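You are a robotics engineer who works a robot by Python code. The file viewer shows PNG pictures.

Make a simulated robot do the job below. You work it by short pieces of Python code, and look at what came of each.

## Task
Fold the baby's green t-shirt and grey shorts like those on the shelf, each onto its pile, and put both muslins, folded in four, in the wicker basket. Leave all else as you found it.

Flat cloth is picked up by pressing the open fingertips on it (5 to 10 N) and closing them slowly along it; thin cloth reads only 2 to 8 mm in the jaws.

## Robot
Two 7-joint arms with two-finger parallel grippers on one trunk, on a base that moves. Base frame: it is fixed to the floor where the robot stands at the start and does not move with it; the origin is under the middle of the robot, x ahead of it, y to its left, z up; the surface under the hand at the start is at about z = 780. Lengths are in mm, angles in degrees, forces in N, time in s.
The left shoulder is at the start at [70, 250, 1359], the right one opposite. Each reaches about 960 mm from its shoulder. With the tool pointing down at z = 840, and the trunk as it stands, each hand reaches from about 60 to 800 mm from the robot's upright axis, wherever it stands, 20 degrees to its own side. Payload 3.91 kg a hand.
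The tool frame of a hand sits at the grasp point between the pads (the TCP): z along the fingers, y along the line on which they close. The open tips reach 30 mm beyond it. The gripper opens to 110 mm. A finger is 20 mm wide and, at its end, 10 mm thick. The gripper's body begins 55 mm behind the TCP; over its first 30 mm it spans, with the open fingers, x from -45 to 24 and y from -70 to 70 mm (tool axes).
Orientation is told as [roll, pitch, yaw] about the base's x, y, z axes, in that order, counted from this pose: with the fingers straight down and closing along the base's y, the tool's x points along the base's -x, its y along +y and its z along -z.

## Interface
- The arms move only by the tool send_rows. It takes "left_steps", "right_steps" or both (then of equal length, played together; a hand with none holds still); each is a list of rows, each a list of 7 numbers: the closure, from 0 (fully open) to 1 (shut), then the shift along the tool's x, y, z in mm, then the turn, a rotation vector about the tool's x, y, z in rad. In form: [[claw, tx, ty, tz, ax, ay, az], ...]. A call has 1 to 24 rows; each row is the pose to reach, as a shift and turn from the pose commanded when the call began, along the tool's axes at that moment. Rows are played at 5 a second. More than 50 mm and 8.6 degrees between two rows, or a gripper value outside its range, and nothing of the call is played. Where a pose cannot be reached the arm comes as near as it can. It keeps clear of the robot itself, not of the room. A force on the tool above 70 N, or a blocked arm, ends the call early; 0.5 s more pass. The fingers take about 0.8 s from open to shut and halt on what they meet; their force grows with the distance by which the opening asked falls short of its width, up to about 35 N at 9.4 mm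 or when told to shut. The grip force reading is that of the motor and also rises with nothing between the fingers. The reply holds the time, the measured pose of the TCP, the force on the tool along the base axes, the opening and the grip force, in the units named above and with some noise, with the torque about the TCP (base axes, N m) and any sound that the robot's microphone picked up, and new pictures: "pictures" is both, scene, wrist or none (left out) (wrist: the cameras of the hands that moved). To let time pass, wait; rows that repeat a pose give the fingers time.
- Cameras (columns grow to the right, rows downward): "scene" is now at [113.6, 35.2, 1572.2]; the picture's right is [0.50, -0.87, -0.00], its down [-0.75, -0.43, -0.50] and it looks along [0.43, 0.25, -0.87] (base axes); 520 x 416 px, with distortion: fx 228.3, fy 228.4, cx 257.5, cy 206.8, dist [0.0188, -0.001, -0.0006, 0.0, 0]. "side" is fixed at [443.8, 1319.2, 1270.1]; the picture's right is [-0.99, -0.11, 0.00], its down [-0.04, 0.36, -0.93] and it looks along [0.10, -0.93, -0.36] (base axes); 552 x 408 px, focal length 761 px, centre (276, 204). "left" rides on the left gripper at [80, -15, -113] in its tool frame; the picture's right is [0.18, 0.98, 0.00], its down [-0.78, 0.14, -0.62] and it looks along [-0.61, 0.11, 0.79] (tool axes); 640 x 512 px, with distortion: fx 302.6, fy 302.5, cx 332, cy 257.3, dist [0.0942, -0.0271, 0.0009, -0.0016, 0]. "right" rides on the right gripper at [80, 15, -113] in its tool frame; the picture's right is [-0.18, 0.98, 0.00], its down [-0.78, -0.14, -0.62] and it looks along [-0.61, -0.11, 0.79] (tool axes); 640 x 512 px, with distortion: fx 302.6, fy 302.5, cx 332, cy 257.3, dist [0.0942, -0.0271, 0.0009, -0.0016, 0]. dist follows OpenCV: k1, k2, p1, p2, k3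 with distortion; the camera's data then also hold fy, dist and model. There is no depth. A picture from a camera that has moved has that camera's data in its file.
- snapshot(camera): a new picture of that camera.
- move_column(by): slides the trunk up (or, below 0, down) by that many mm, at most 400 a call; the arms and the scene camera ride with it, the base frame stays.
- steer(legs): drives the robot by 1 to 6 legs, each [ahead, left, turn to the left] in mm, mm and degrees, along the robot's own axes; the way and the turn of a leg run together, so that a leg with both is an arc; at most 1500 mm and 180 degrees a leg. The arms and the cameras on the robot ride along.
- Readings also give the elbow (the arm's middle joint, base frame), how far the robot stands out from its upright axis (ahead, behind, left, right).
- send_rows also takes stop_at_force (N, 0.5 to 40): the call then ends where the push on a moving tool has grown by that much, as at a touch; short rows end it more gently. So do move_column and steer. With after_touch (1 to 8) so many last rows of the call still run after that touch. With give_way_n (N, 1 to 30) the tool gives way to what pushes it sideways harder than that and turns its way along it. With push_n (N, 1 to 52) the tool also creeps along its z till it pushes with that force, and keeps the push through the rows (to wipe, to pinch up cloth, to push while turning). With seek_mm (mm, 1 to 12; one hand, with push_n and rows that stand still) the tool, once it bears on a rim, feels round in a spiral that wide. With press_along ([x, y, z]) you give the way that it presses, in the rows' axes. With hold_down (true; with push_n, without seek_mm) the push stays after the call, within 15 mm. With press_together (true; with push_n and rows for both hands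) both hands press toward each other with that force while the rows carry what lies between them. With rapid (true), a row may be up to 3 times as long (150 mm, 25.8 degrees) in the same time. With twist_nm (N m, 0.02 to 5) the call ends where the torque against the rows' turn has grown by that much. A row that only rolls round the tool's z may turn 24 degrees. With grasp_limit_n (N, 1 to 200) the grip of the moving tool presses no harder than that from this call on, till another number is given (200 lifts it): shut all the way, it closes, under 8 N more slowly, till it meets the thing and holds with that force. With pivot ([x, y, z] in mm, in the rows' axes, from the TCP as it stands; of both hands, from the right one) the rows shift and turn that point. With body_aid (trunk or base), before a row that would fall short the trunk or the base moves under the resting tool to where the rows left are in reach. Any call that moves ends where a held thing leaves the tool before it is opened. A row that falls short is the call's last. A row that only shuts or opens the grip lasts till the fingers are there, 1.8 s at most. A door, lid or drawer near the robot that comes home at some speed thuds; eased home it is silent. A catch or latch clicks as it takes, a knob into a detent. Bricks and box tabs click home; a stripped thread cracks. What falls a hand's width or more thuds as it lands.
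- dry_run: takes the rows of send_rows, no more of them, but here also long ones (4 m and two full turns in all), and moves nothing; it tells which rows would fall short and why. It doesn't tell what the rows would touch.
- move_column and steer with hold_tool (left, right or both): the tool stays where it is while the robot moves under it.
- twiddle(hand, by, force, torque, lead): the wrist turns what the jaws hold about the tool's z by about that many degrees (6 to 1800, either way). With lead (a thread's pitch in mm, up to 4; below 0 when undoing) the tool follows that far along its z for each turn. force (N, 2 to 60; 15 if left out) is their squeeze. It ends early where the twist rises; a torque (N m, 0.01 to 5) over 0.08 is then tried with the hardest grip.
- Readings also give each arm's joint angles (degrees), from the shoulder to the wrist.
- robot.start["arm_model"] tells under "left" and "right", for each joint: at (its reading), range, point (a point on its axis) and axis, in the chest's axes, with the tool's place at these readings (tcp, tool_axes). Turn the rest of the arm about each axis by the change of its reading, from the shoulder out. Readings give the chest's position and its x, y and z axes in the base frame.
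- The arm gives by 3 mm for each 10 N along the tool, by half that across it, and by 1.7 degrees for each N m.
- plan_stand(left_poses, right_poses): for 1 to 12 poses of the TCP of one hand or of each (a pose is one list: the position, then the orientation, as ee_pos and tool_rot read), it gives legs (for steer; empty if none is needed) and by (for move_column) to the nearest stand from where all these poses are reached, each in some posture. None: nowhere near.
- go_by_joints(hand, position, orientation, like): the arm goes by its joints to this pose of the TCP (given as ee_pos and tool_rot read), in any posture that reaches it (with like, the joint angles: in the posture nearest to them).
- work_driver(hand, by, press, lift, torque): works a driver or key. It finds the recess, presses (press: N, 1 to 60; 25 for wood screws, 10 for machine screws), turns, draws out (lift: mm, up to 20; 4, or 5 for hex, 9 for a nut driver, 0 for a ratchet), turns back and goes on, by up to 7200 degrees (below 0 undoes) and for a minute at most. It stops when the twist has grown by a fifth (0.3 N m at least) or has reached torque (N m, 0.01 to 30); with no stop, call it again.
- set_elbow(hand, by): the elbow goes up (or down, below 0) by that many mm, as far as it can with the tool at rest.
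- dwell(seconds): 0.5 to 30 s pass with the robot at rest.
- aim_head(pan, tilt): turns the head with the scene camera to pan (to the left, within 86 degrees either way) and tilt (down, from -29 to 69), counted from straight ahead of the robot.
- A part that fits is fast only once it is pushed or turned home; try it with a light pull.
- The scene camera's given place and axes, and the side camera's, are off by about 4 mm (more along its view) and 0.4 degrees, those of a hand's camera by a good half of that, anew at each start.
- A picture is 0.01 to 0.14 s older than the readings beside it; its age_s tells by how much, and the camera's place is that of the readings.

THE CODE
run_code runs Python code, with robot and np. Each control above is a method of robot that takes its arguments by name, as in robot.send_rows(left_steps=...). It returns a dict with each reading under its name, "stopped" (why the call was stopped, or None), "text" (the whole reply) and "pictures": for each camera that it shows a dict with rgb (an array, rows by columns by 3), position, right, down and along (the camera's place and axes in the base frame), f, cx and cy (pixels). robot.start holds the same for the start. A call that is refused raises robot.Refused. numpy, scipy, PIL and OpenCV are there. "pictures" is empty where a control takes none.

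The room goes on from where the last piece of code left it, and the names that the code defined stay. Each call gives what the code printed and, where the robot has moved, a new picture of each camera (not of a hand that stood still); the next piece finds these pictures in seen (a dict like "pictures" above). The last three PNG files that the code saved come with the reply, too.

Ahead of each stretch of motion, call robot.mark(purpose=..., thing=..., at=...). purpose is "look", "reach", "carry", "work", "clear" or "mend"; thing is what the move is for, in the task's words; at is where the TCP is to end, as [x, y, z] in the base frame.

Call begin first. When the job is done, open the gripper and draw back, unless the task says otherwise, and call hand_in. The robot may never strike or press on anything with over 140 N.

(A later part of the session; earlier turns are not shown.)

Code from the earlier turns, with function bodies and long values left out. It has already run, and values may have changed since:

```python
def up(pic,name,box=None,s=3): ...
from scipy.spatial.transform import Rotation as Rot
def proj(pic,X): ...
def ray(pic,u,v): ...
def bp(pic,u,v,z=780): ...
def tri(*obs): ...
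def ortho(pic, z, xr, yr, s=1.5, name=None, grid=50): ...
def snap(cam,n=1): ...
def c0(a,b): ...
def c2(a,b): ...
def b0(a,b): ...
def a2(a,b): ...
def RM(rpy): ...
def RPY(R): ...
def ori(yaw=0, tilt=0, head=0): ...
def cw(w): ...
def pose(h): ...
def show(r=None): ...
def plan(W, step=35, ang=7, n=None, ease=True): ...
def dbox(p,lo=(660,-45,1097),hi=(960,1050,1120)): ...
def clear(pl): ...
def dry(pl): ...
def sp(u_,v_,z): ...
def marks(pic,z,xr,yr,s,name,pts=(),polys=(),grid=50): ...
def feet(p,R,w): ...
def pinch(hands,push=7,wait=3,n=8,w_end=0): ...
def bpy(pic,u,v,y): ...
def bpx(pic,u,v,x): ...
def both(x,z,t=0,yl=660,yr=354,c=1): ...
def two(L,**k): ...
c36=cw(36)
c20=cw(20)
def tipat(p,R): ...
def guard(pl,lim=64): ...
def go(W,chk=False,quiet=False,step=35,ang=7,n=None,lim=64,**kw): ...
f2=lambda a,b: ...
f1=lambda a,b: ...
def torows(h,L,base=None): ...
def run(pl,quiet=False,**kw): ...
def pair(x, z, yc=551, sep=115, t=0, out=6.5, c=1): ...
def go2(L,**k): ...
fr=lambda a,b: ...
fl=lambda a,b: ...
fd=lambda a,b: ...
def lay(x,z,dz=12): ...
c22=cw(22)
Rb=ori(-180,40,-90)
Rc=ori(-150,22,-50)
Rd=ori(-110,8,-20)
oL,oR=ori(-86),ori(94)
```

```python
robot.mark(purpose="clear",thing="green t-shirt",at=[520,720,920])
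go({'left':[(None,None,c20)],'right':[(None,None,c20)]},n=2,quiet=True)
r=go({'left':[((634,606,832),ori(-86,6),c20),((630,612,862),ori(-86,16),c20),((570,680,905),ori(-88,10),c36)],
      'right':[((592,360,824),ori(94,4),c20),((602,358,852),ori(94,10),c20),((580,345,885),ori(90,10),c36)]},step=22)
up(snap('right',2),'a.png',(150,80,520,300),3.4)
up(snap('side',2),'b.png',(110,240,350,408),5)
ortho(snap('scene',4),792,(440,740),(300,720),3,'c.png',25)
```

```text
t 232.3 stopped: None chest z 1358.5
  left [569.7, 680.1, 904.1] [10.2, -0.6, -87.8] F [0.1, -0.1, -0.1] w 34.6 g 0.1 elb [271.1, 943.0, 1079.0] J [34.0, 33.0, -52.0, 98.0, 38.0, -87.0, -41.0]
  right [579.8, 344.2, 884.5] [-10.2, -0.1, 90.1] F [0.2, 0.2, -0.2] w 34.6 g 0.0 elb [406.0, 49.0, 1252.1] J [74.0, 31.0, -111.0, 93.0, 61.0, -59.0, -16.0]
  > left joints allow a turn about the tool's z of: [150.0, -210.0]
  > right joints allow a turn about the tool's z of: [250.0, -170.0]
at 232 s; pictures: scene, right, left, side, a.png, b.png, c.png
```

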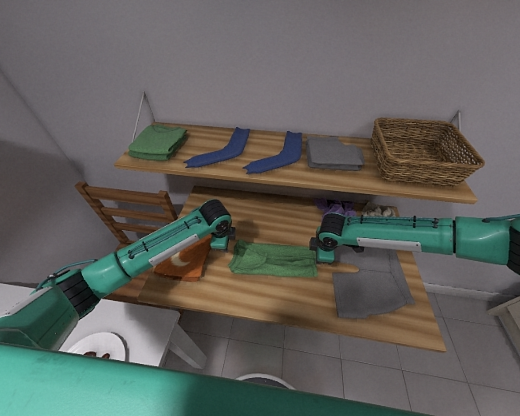

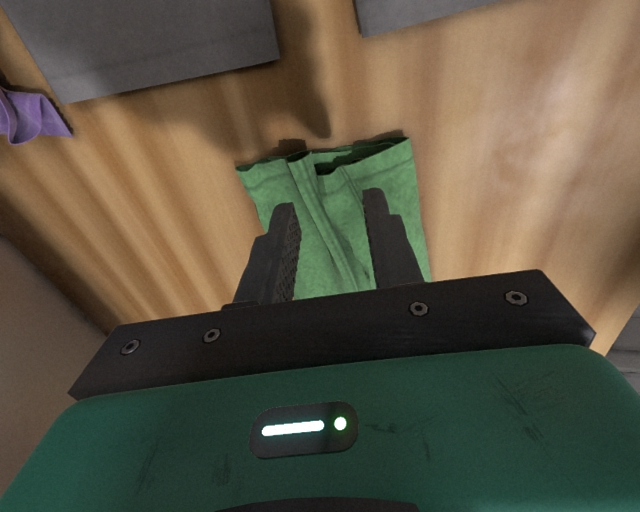

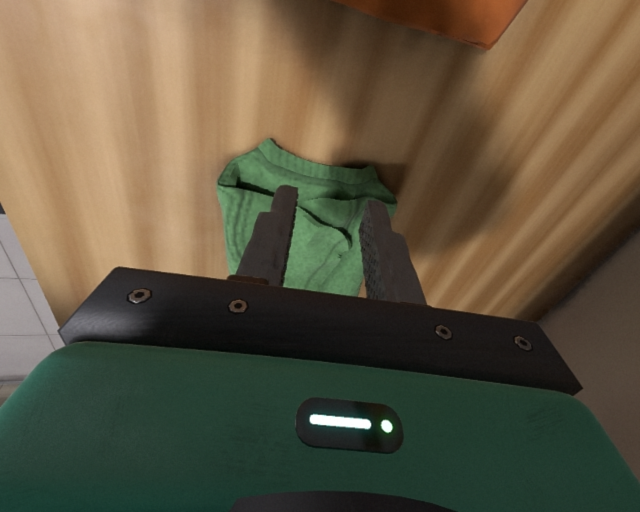

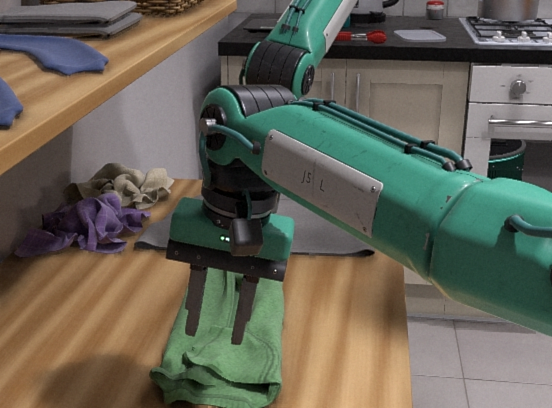

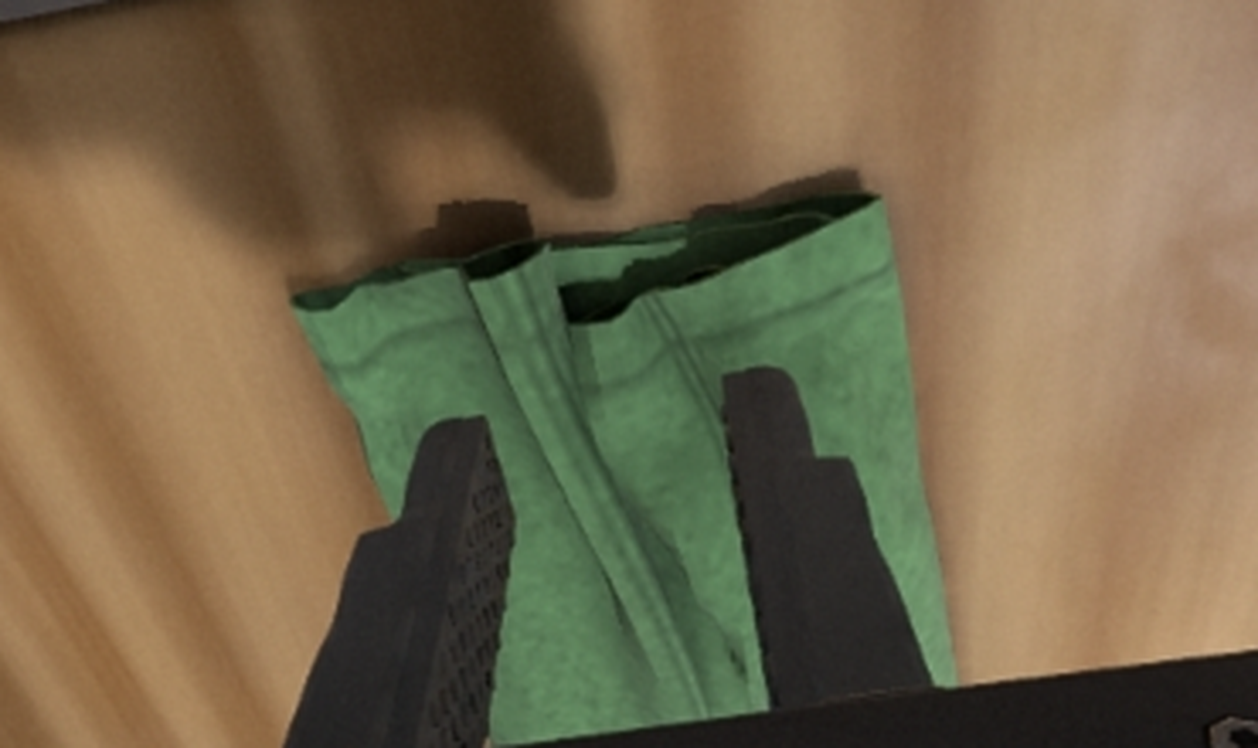

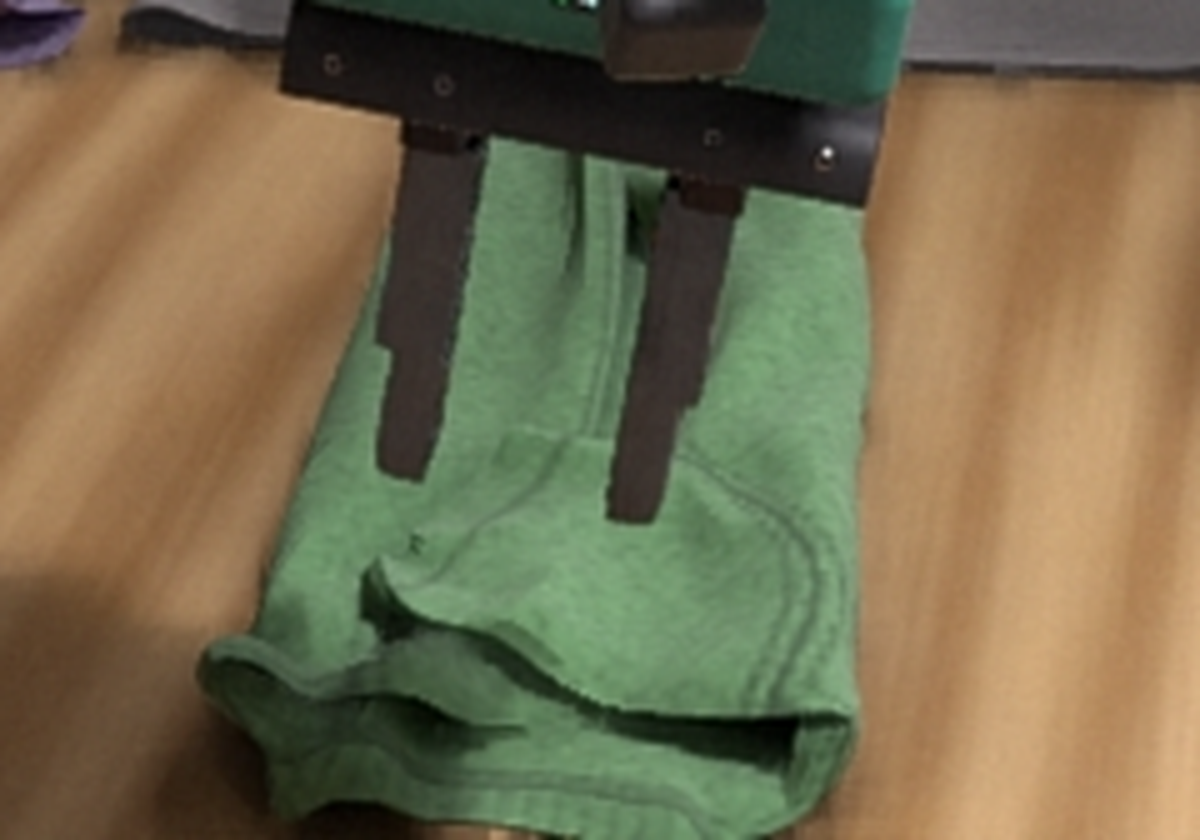

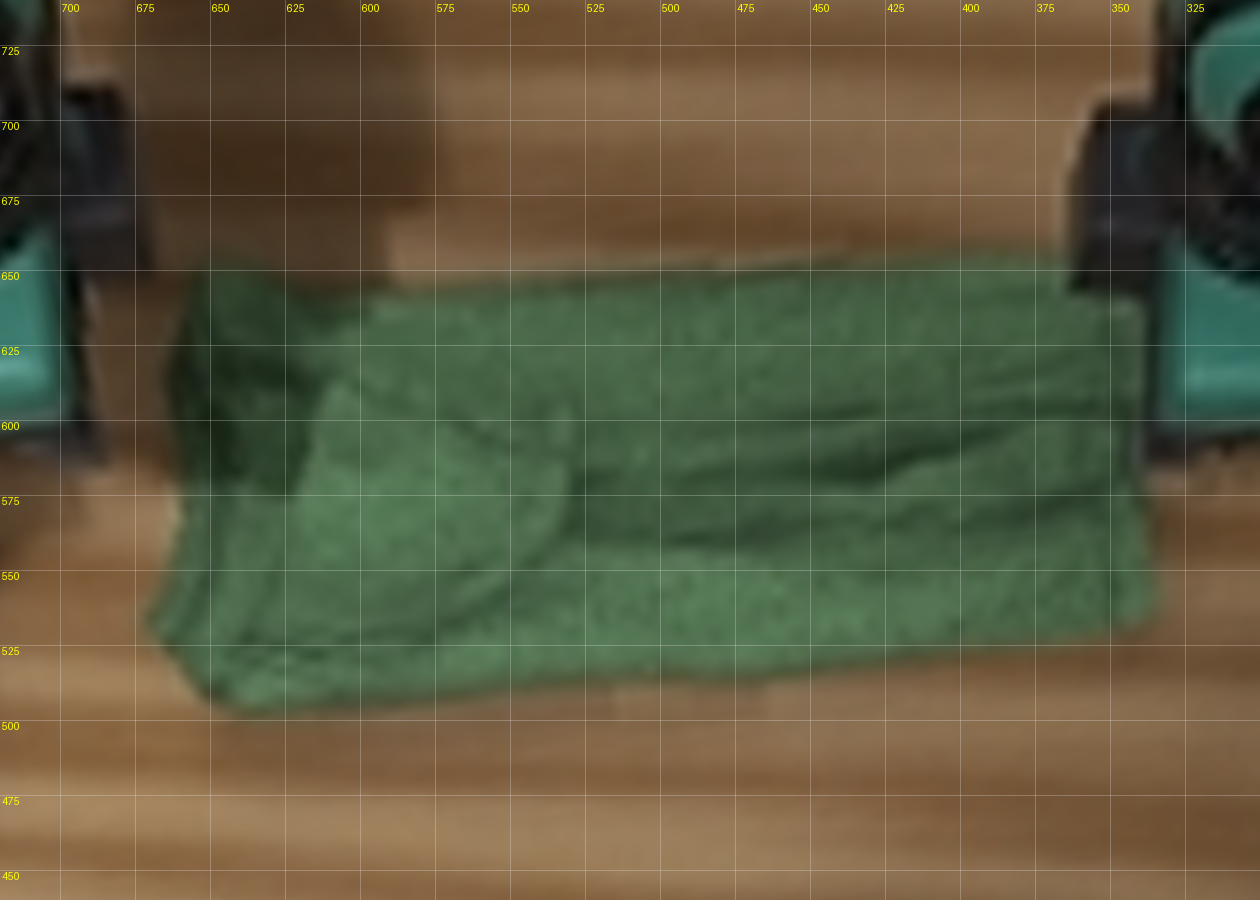

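```python
robot.mark(purpose="reach",thing="green t-shirt",at=[530,640,850])
c46=cw(46)
r=go({'left':[((500,760,925),ori(-90,8,-60),c46),((440,810,935),ori(-90,6,-90),c46)],
      'right':[((545,500,900),ori(45,6,30),c46),((530,638,850),ori(4,4,40),c46)]},step=40,chk=True)
Rr=snap('right',2)
marks(Rr,792,(450,690),(520,760),4,'a.png',polys=feet(*pose('right'),46),grid=25)
```

```text
left rows 14 wrist-shelf 128 cam-shelf 156 body-shelf 75 | min z cam 1013 body 948 tips 871
right rows 14 wrist-shelf 118 cam-shelf 159 body-shelf 77 | min z cam 959 body 901 tips 818
every row is in reach
t 235.5 stopped: None chest z 1359.6
  left [440.1, 811.1, 936.1] [0.0, -5.8, -90.0] F [0.5, -0.2, -0.6] w 45.6 g 0.0 elb [159.0, 1072.0, 1156.8] J [20.0, 58.0, -43.0, 116.0, 59.0, -83.0, -47.0]
  right [530.5, 639.0, 850.5] [2.5, -3.2, 3.9] F [0.4, 0.0, 0.0] w 45.6 g 0.1 elb [406.1, 291.1, 1147.9] J [58.0, -5.0, -95.0, 64.0, 59.0, -71.0, 71.0]
  > left joints allow a turn about the tool's z of: [130.0, -250.0]
  > right joints allow a turn about the tool's z of: [120.0, -250.0]
at 235 s; pictures: scene, right, left, side, a.png
```

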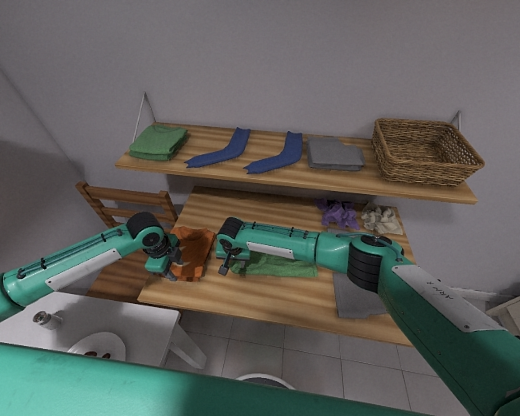

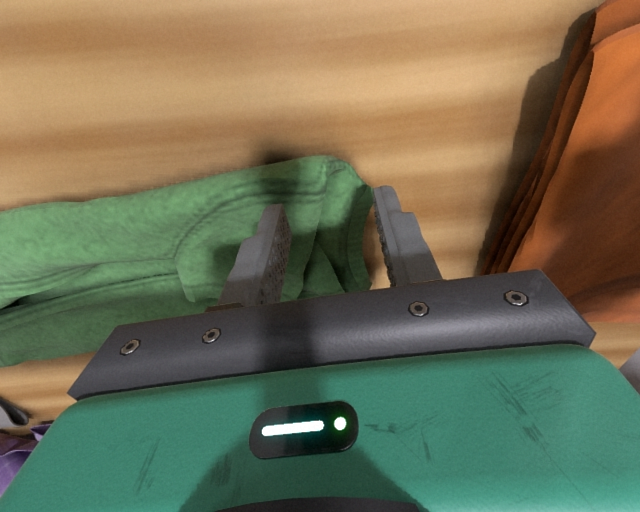

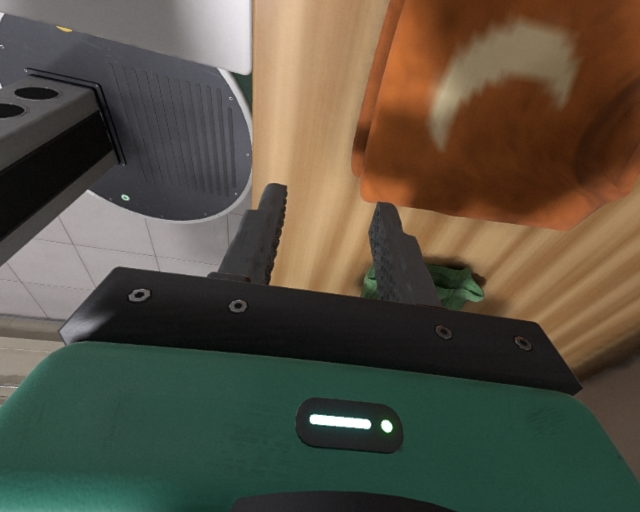

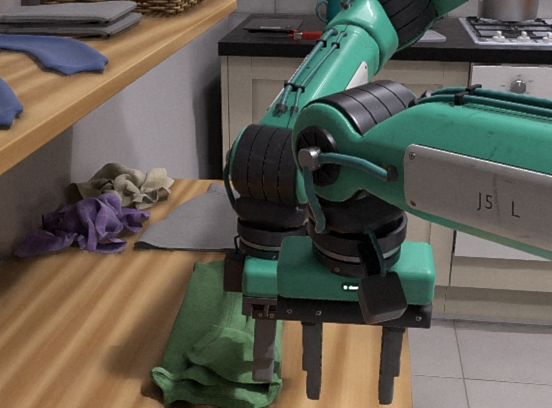

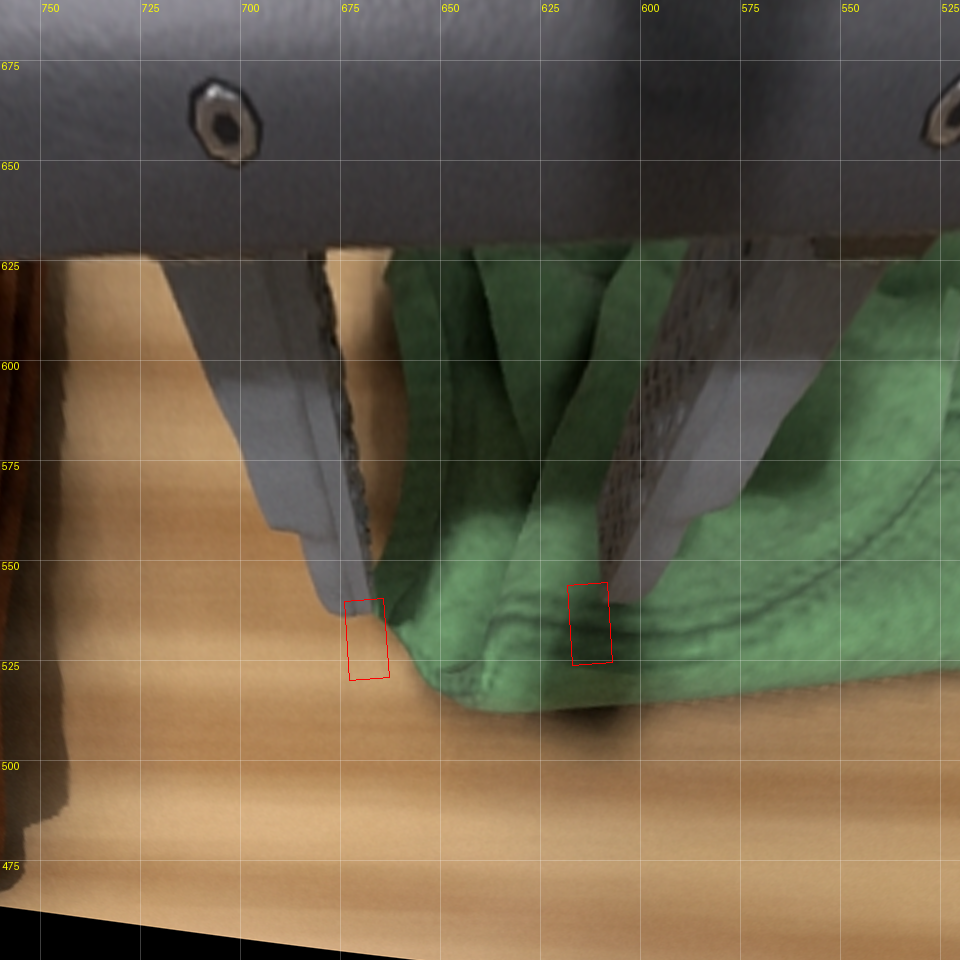

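```python
Ra=ori(4,2,0)
go({'right':[(tipat((526,641,792),Ra),Ra,cw(50))]},quiet=True,step=14)
r=pinch(['right'],push=7,wait=5,n=9)
robot.mark(purpose="work",thing="green t-shirt",at=[412,470,819])
W=[((510,645,819),ori(14,1),1),((465,618,819),ori(40),1),((428,560,819),ori(68),1),((412,500,819),ori(90,4,90),1),((412,462,819),ori(99,7,90),1)]
r=go({'right':W},step=22,ang=6)
ortho(snap('scene',4),792,(340,780),(330,760),2.6,'a.png',25)
up(snap('side',2),'c.png',(100,200,440,408),4)
```

```text
t 246.4 stopped: None chest z 1359.6
  left [440.0, 811.0, 936.1] [0.0, -5.9, -90.0] F [0.4, -0.2, 0.1] w 45.6 g 0.1 elb [159.0, 1072.0, 1156.8] J [20.0, 58.0, -43.0, 116.0, 59.0, -83.0, -47.0]
  right [525.4, 641.4, 813.8] [-0.4, -2.2, 3.8] F [1.3, 0.2, 6.3] w 7.3 g 5.0 elb [391.0, 315.0, 1132.9] J [55.0, -8.0, -96.0, 57.0, 58.0, -71.0, 69.0]
  > right joints allow a turn about the tool's z of: [120.0, -240.0]
t 251.0 stopped: None chest z 1359.2
  left [439.9, 811.0, 936.2] [0.0, -5.8, -90.0] F [0.5, -0.2, 0.0] w 45.6 g 0.0 elb [159.0, 1072.0, 1156.8] J [20.0, 58.0, -42.0, 116.0, 59.0, -83.0, -47.0]
  right [411.8, 461.2, 820.6] [-0.9, -7.2, 99.1] F [-0.1, 0.3, 0.8] w 4.2 g 34.9 elb [410.0, 111.9, 1190.1] J [65.0, 21.0, -116.0, 100.0, 56.0, -55.0, -6.0]
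  > right joints allow a turn about the tool's z of: [250.0, -180.0]
at 251 s; pictures: scene, right, side, a.png, c.png
```

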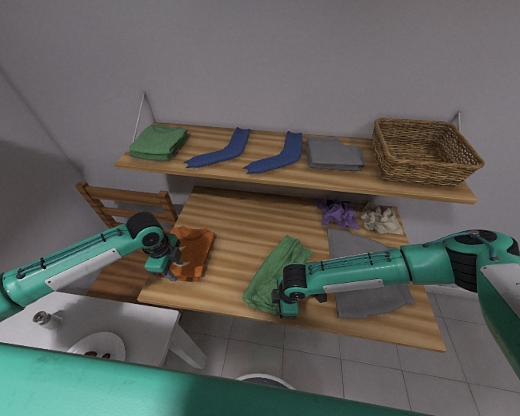

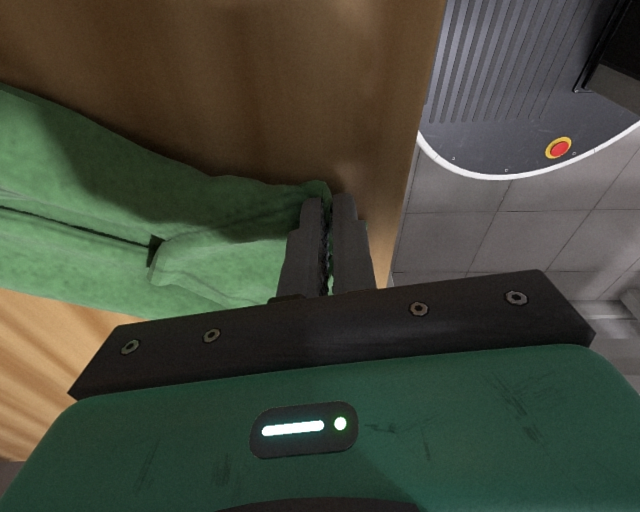

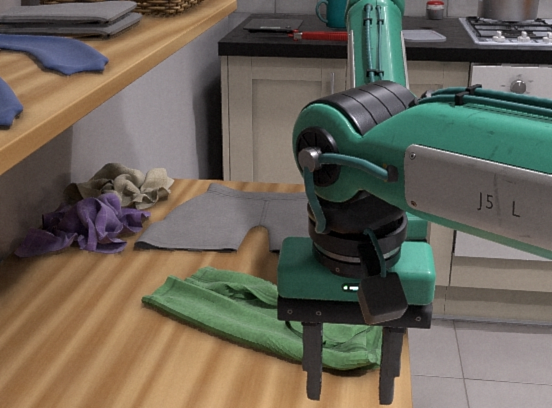

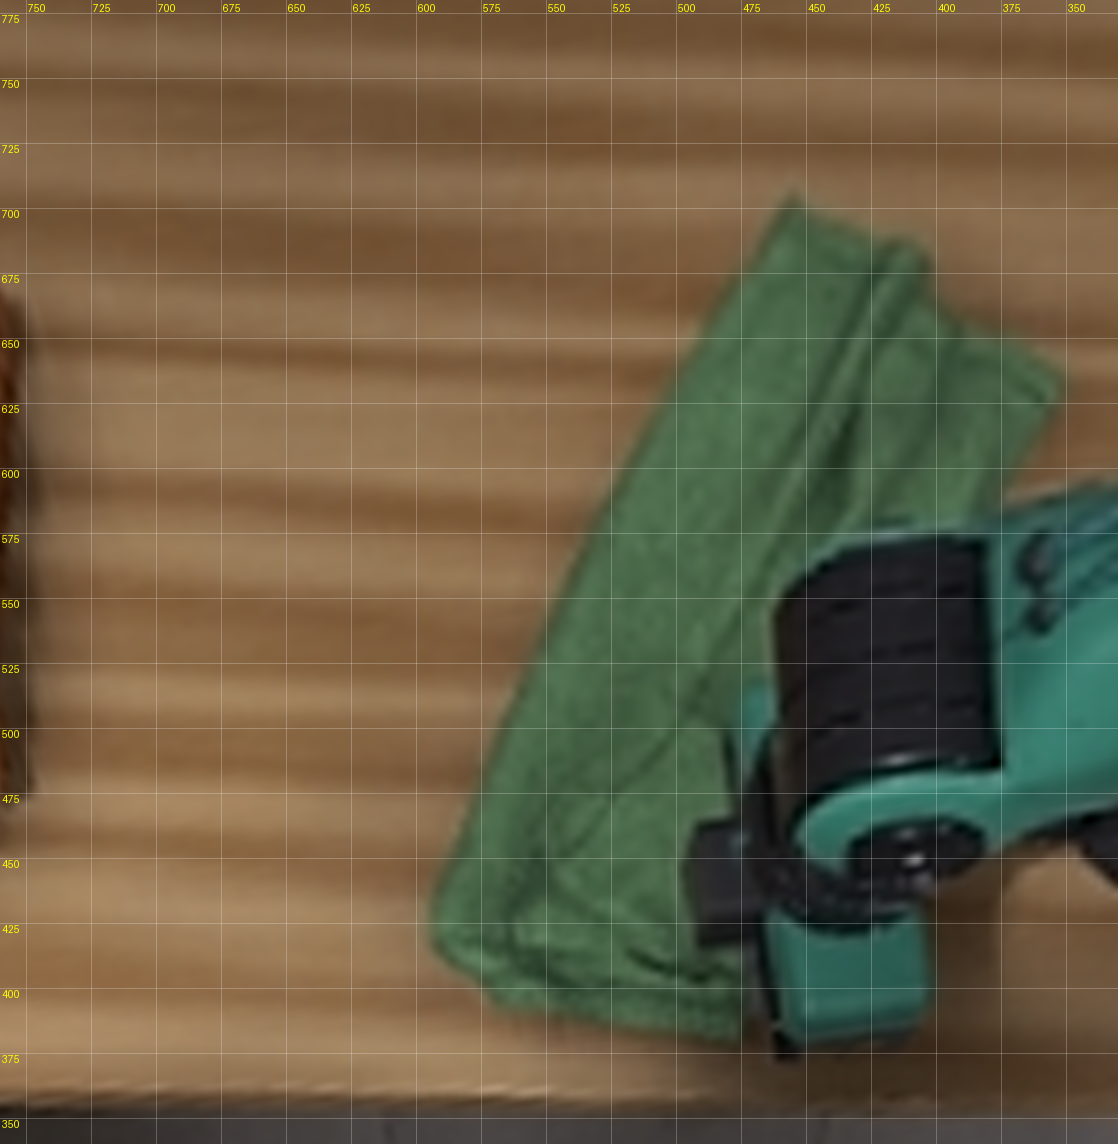

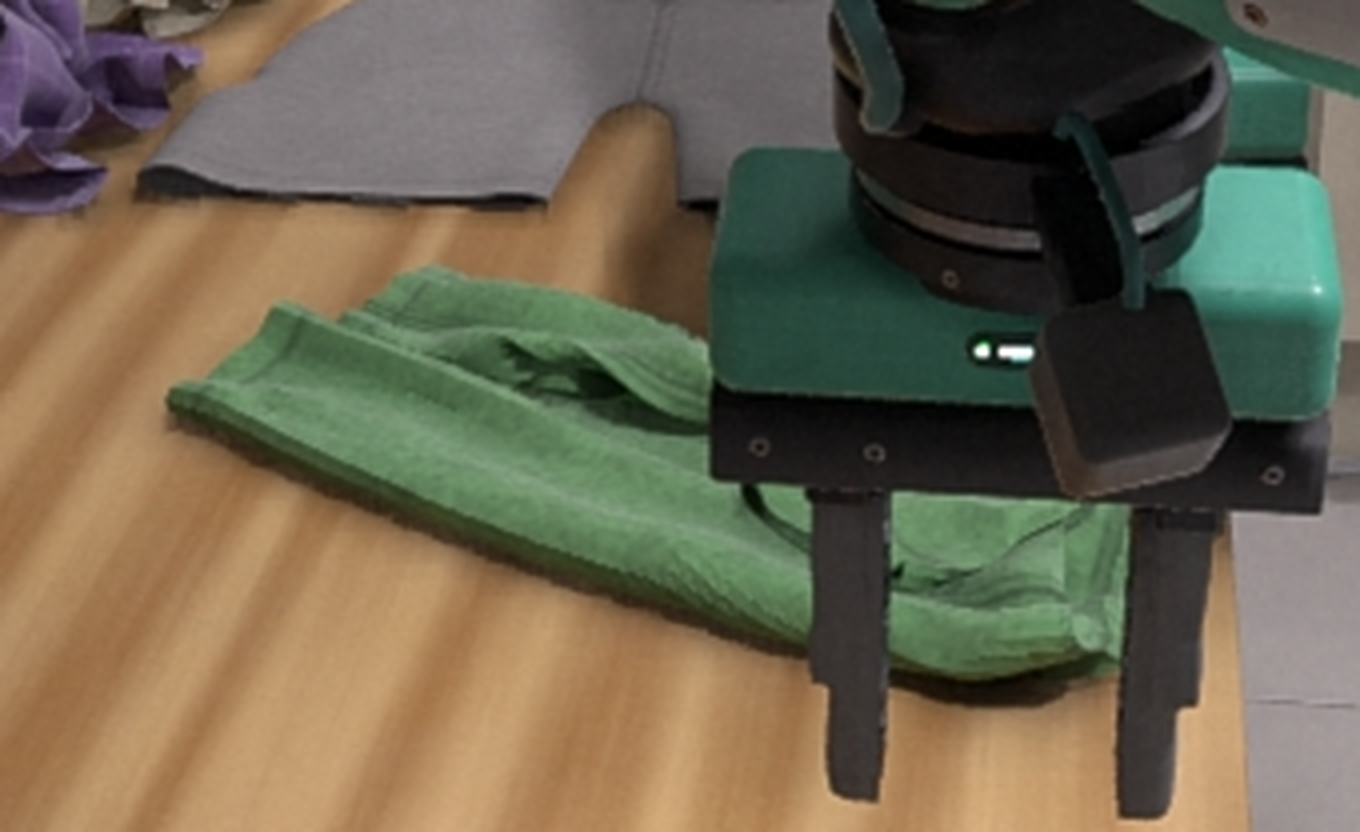

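```python
Ra=ori(-102,7,-102)
robot.mark(purpose="reach",thing="green t-shirt",at=[424,582,850])
r=go({'left':[((430,680,905),Ra,cw(52)),(tipat((424,580,826),Ra),Ra,cw(52))]},chk=True)
marks(snap('left',2),793,(320,560),(460,700),4,'a.png',polys=feet(*pose('left'),52),grid=25)
```

```text
left rows 8 wrist-shelf 221 cam-shelf 241 body-shelf 157 | min z cam 958 body 907 tips 825
every row is in reach
t 253.1 stopped: None chest z 1359.5
  left [424.5, 582.4, 856.4] [-0.3, -6.9, -102.0] F [0.4, 0.0, 0.5] w 52.5 g 0.0 elb [229.8, 919.1, 1040.0] J [25.0, 29.0, -60.0, 107.0, 41.0, -88.0, -42.0]
  right [411.8, 460.7, 820.6] [-0.9, -7.2, 99.1] F [0.2, 0.3, 0.6] w 4.2 g 35.1 elb [410.0, 111.9, 1190.1] J [65.0, 21.0, -116.0, 100.0, 56.0, -56.0, -6.0]
  > left joints allow a turn about the tool's z of: [170.0, -200.0]
at 253 s; pictures: scene, left, side, a.png
```

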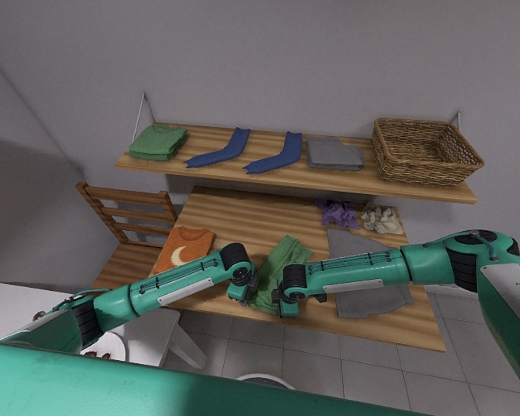

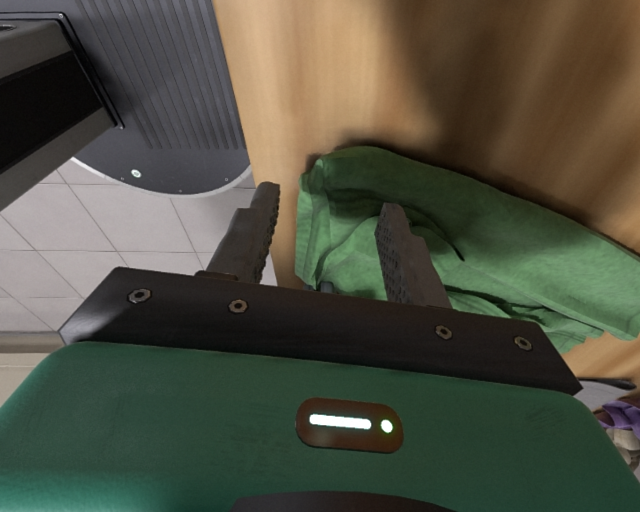

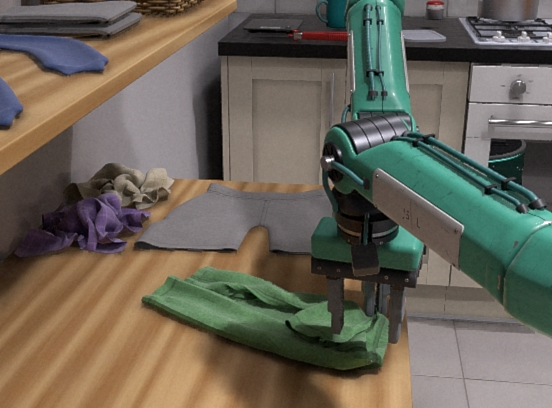

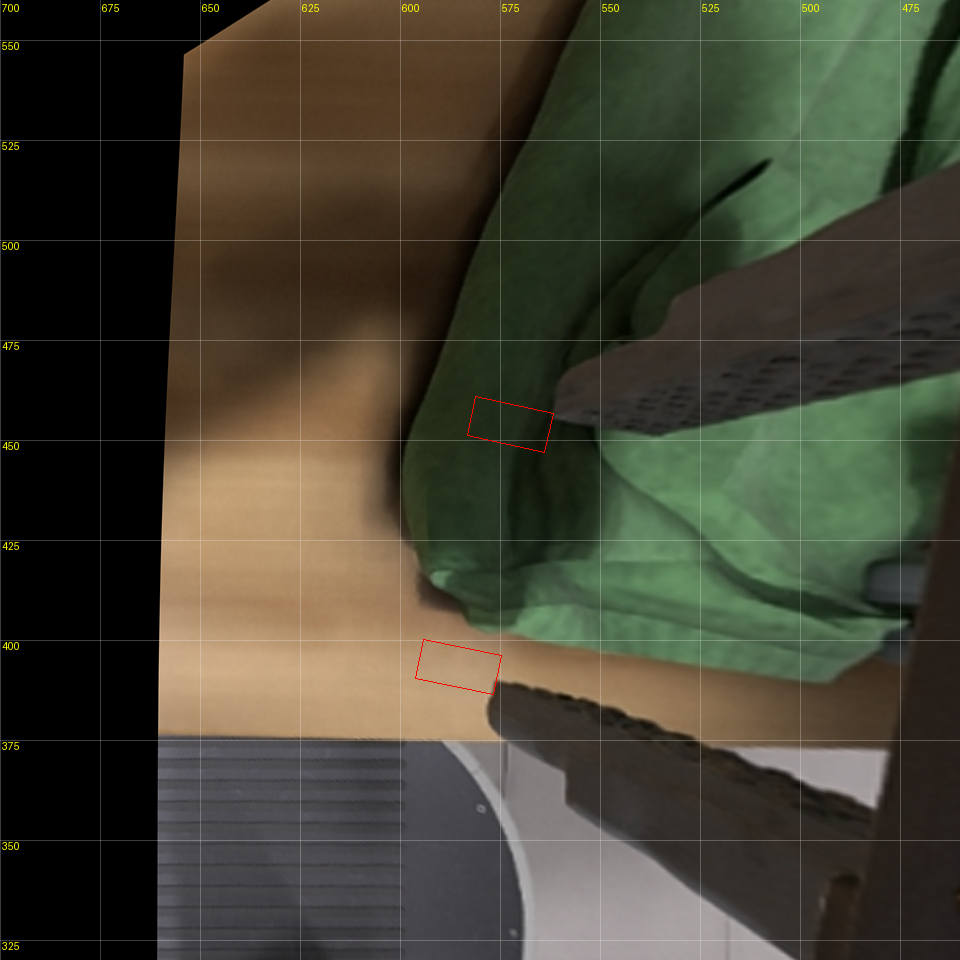

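```python
Ra=ori(-102,6,-102)
go({'left':[(tipat((424,582,794),Ra),Ra,cw(49))]},quiet=True,step=14)
r=pinch(['left'],push=7,wait=5,n=9)
up(snap('left',2),'b.png',(200,80,640,360),3)
up(snap('right',2),'a.png',(0,60,440,340),3)
ortho(snap('scene',4),792,(340,740),(330,660),3,'c.png',25)
```

```text
t 262.5 stopped: None chest z 1359.5
  left [425.8, 583.9, 814.0] [0.6, -6.3, -102.2] F [2.0, -1.1, 6.8] w 7.1 g 8.9 elb [222.1, 913.1, 1033.1] J [23.0, 28.0, -62.0, 101.0, 38.0, -83.0, -44.0]
  right [411.8, 460.5, 820.6] [-0.9, -7.2, 99.1] F [0.2, 0.3, 0.6] w 4.2 g 34.6 elb [410.0, 111.9, 1190.1] J [65.0, 21.0, -116.0, 100.0, 56.0, -55.0, -6.0]
  > left joints allow a turn about the tool's z of: [170.0, -200.0]
at 263 s; pictures: scene, left, side, b.png, a.png, c.png
```

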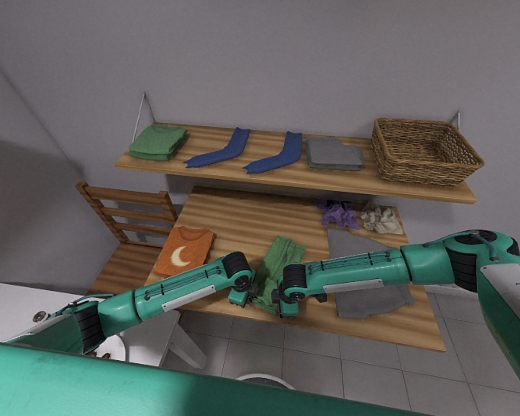

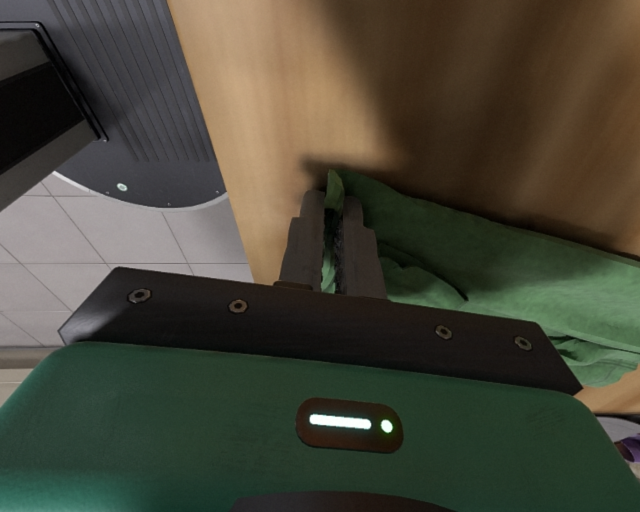

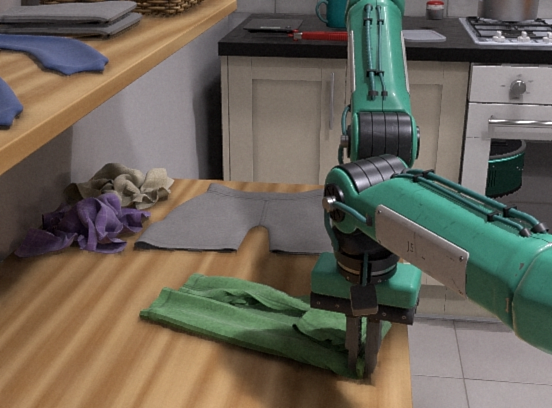

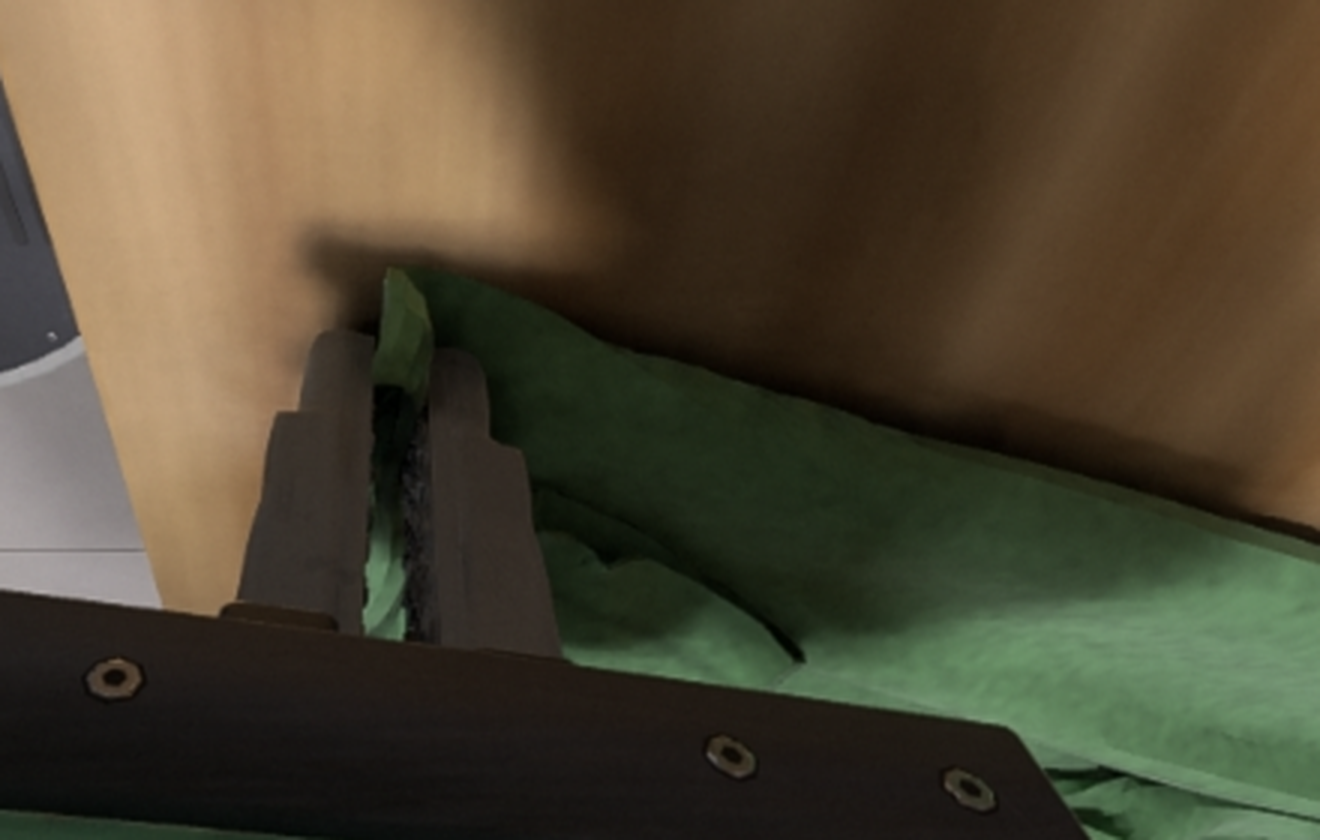

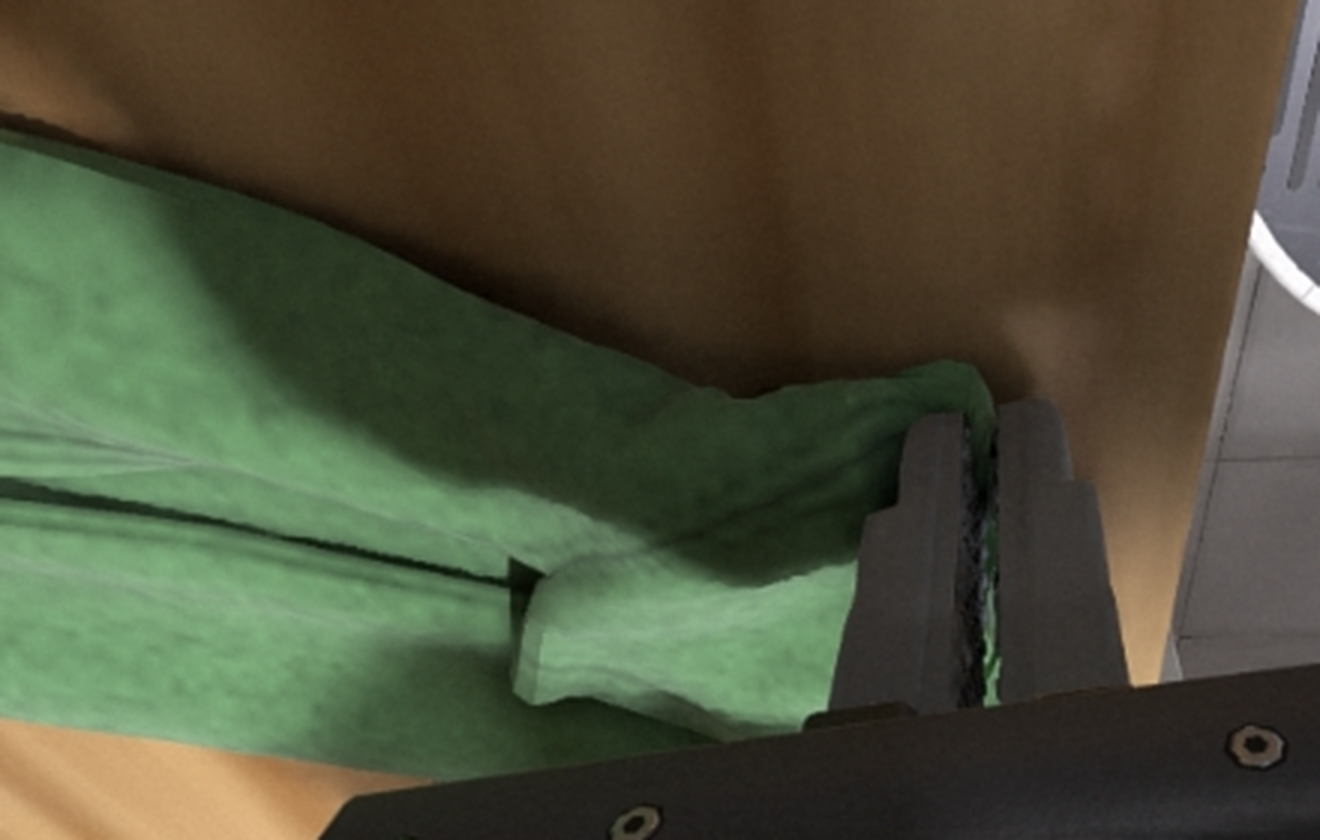

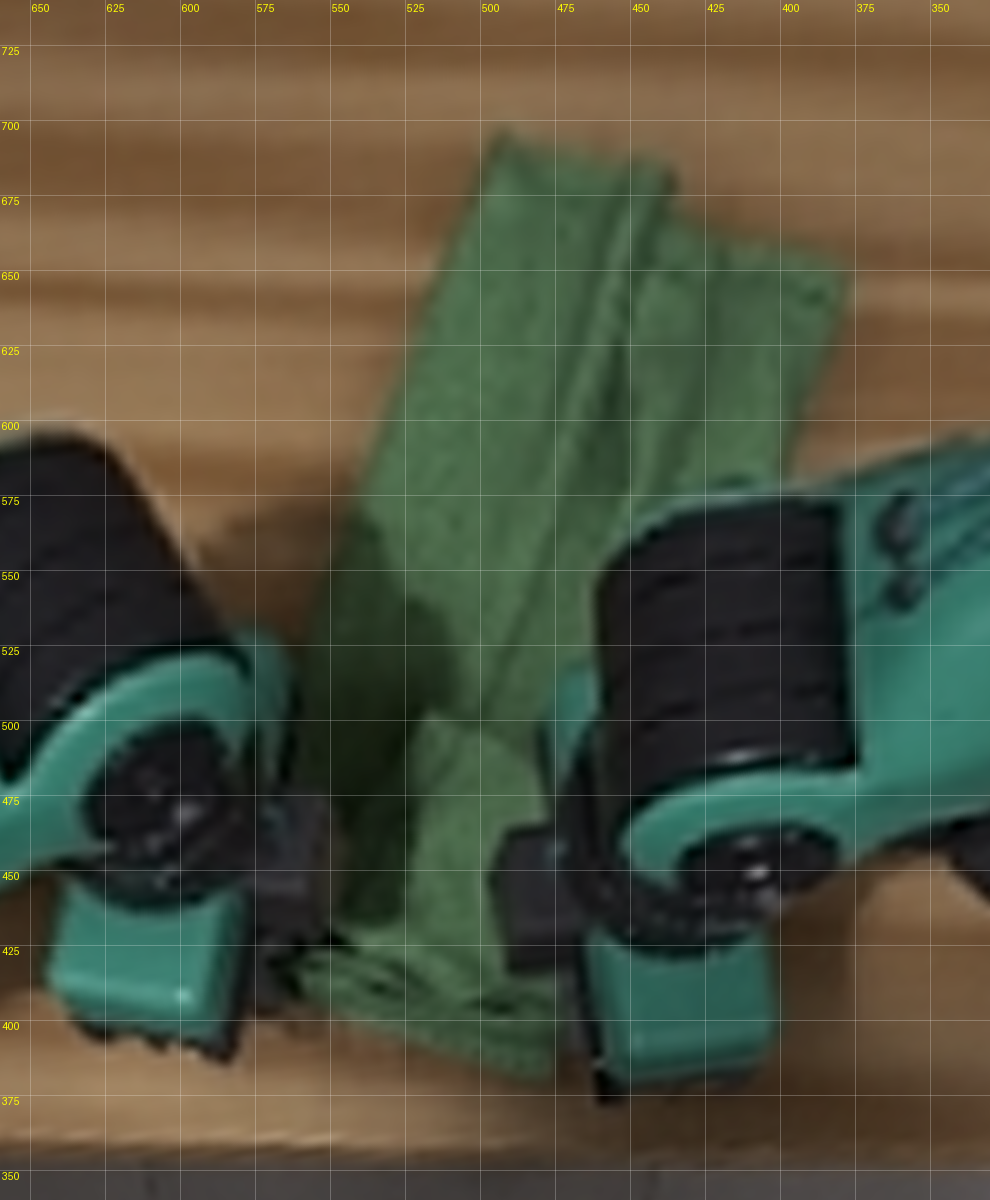

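```python
def pair(x,z,yc=522,sep=116,t=0,out=6.5,c=1,yaw=0):
    Z=Rot.from_euler('z',yaw,degrees=True).as_matrix(); Y=Rot.from_euler('y',-t,degrees=True).as_matrix()
    Rl=Z@Y@ori(-90,out,-90); Rr_=Z@Y@ori(90,out,90); m=np.array([x,yc,z],float); d=Z@[0,sep/2,0]
    return (tipat(m+d,Rl),Rl,c),(tipat(m-d,Rr_),Rr_,c)
robot.mark(purpose="work",thing="green t-shirt",at=[440,530,835])
r=go2([pair(395,812,yc=512,t=6,yaw=-4),pair(345,855,yc=488,t=12),pair(298,885,yc=470,t=12)],step=18,chk=True)
up(snap('side',2),'a.png',(180,170,540,408),3.6)
ortho(snap('scene',4),792,(280,640),(340,640),3,'c.png',25)
```

```text
left rows 11 wrist-shelf 258 cam-shelf 298 body-shelf 231 | min z cam 923 body 870 tips 789
right rows 11 wrist-shelf 270 cam-shelf 312 body-shelf 239 | min z cam 927 body 874 tips 794
every row is in reach
t 265.7 stopped: None chest z 1358.6
  left [291.8, 531.4, 916.6] [11.6, -6.0, -91.1] F [0.5, -0.4, -0.1] w 6.1 g 4.6 elb [159.0, 896.0, 1002.2] J [13.0, 26.0, -68.0, 130.0, 13.0, -100.0, -17.0]
  right [292.3, 408.9, 914.2] [-12.0, -6.6, 91.4] F [0.1, 0.5, -0.2] w 4.2 g 34.8 elb [378.9, 50.0, 1187.0] J [62.0, 30.0, -118.0, 132.0, 29.0, -78.0, 25.0]
  > left joints allow a turn about the tool's z of: [230.0, -150.0]
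  > right joints allow a turn about the tool's z of: [240.0, -230.0]
at 266 s; pictures: scene, right, left, side, a.png, c.png
```

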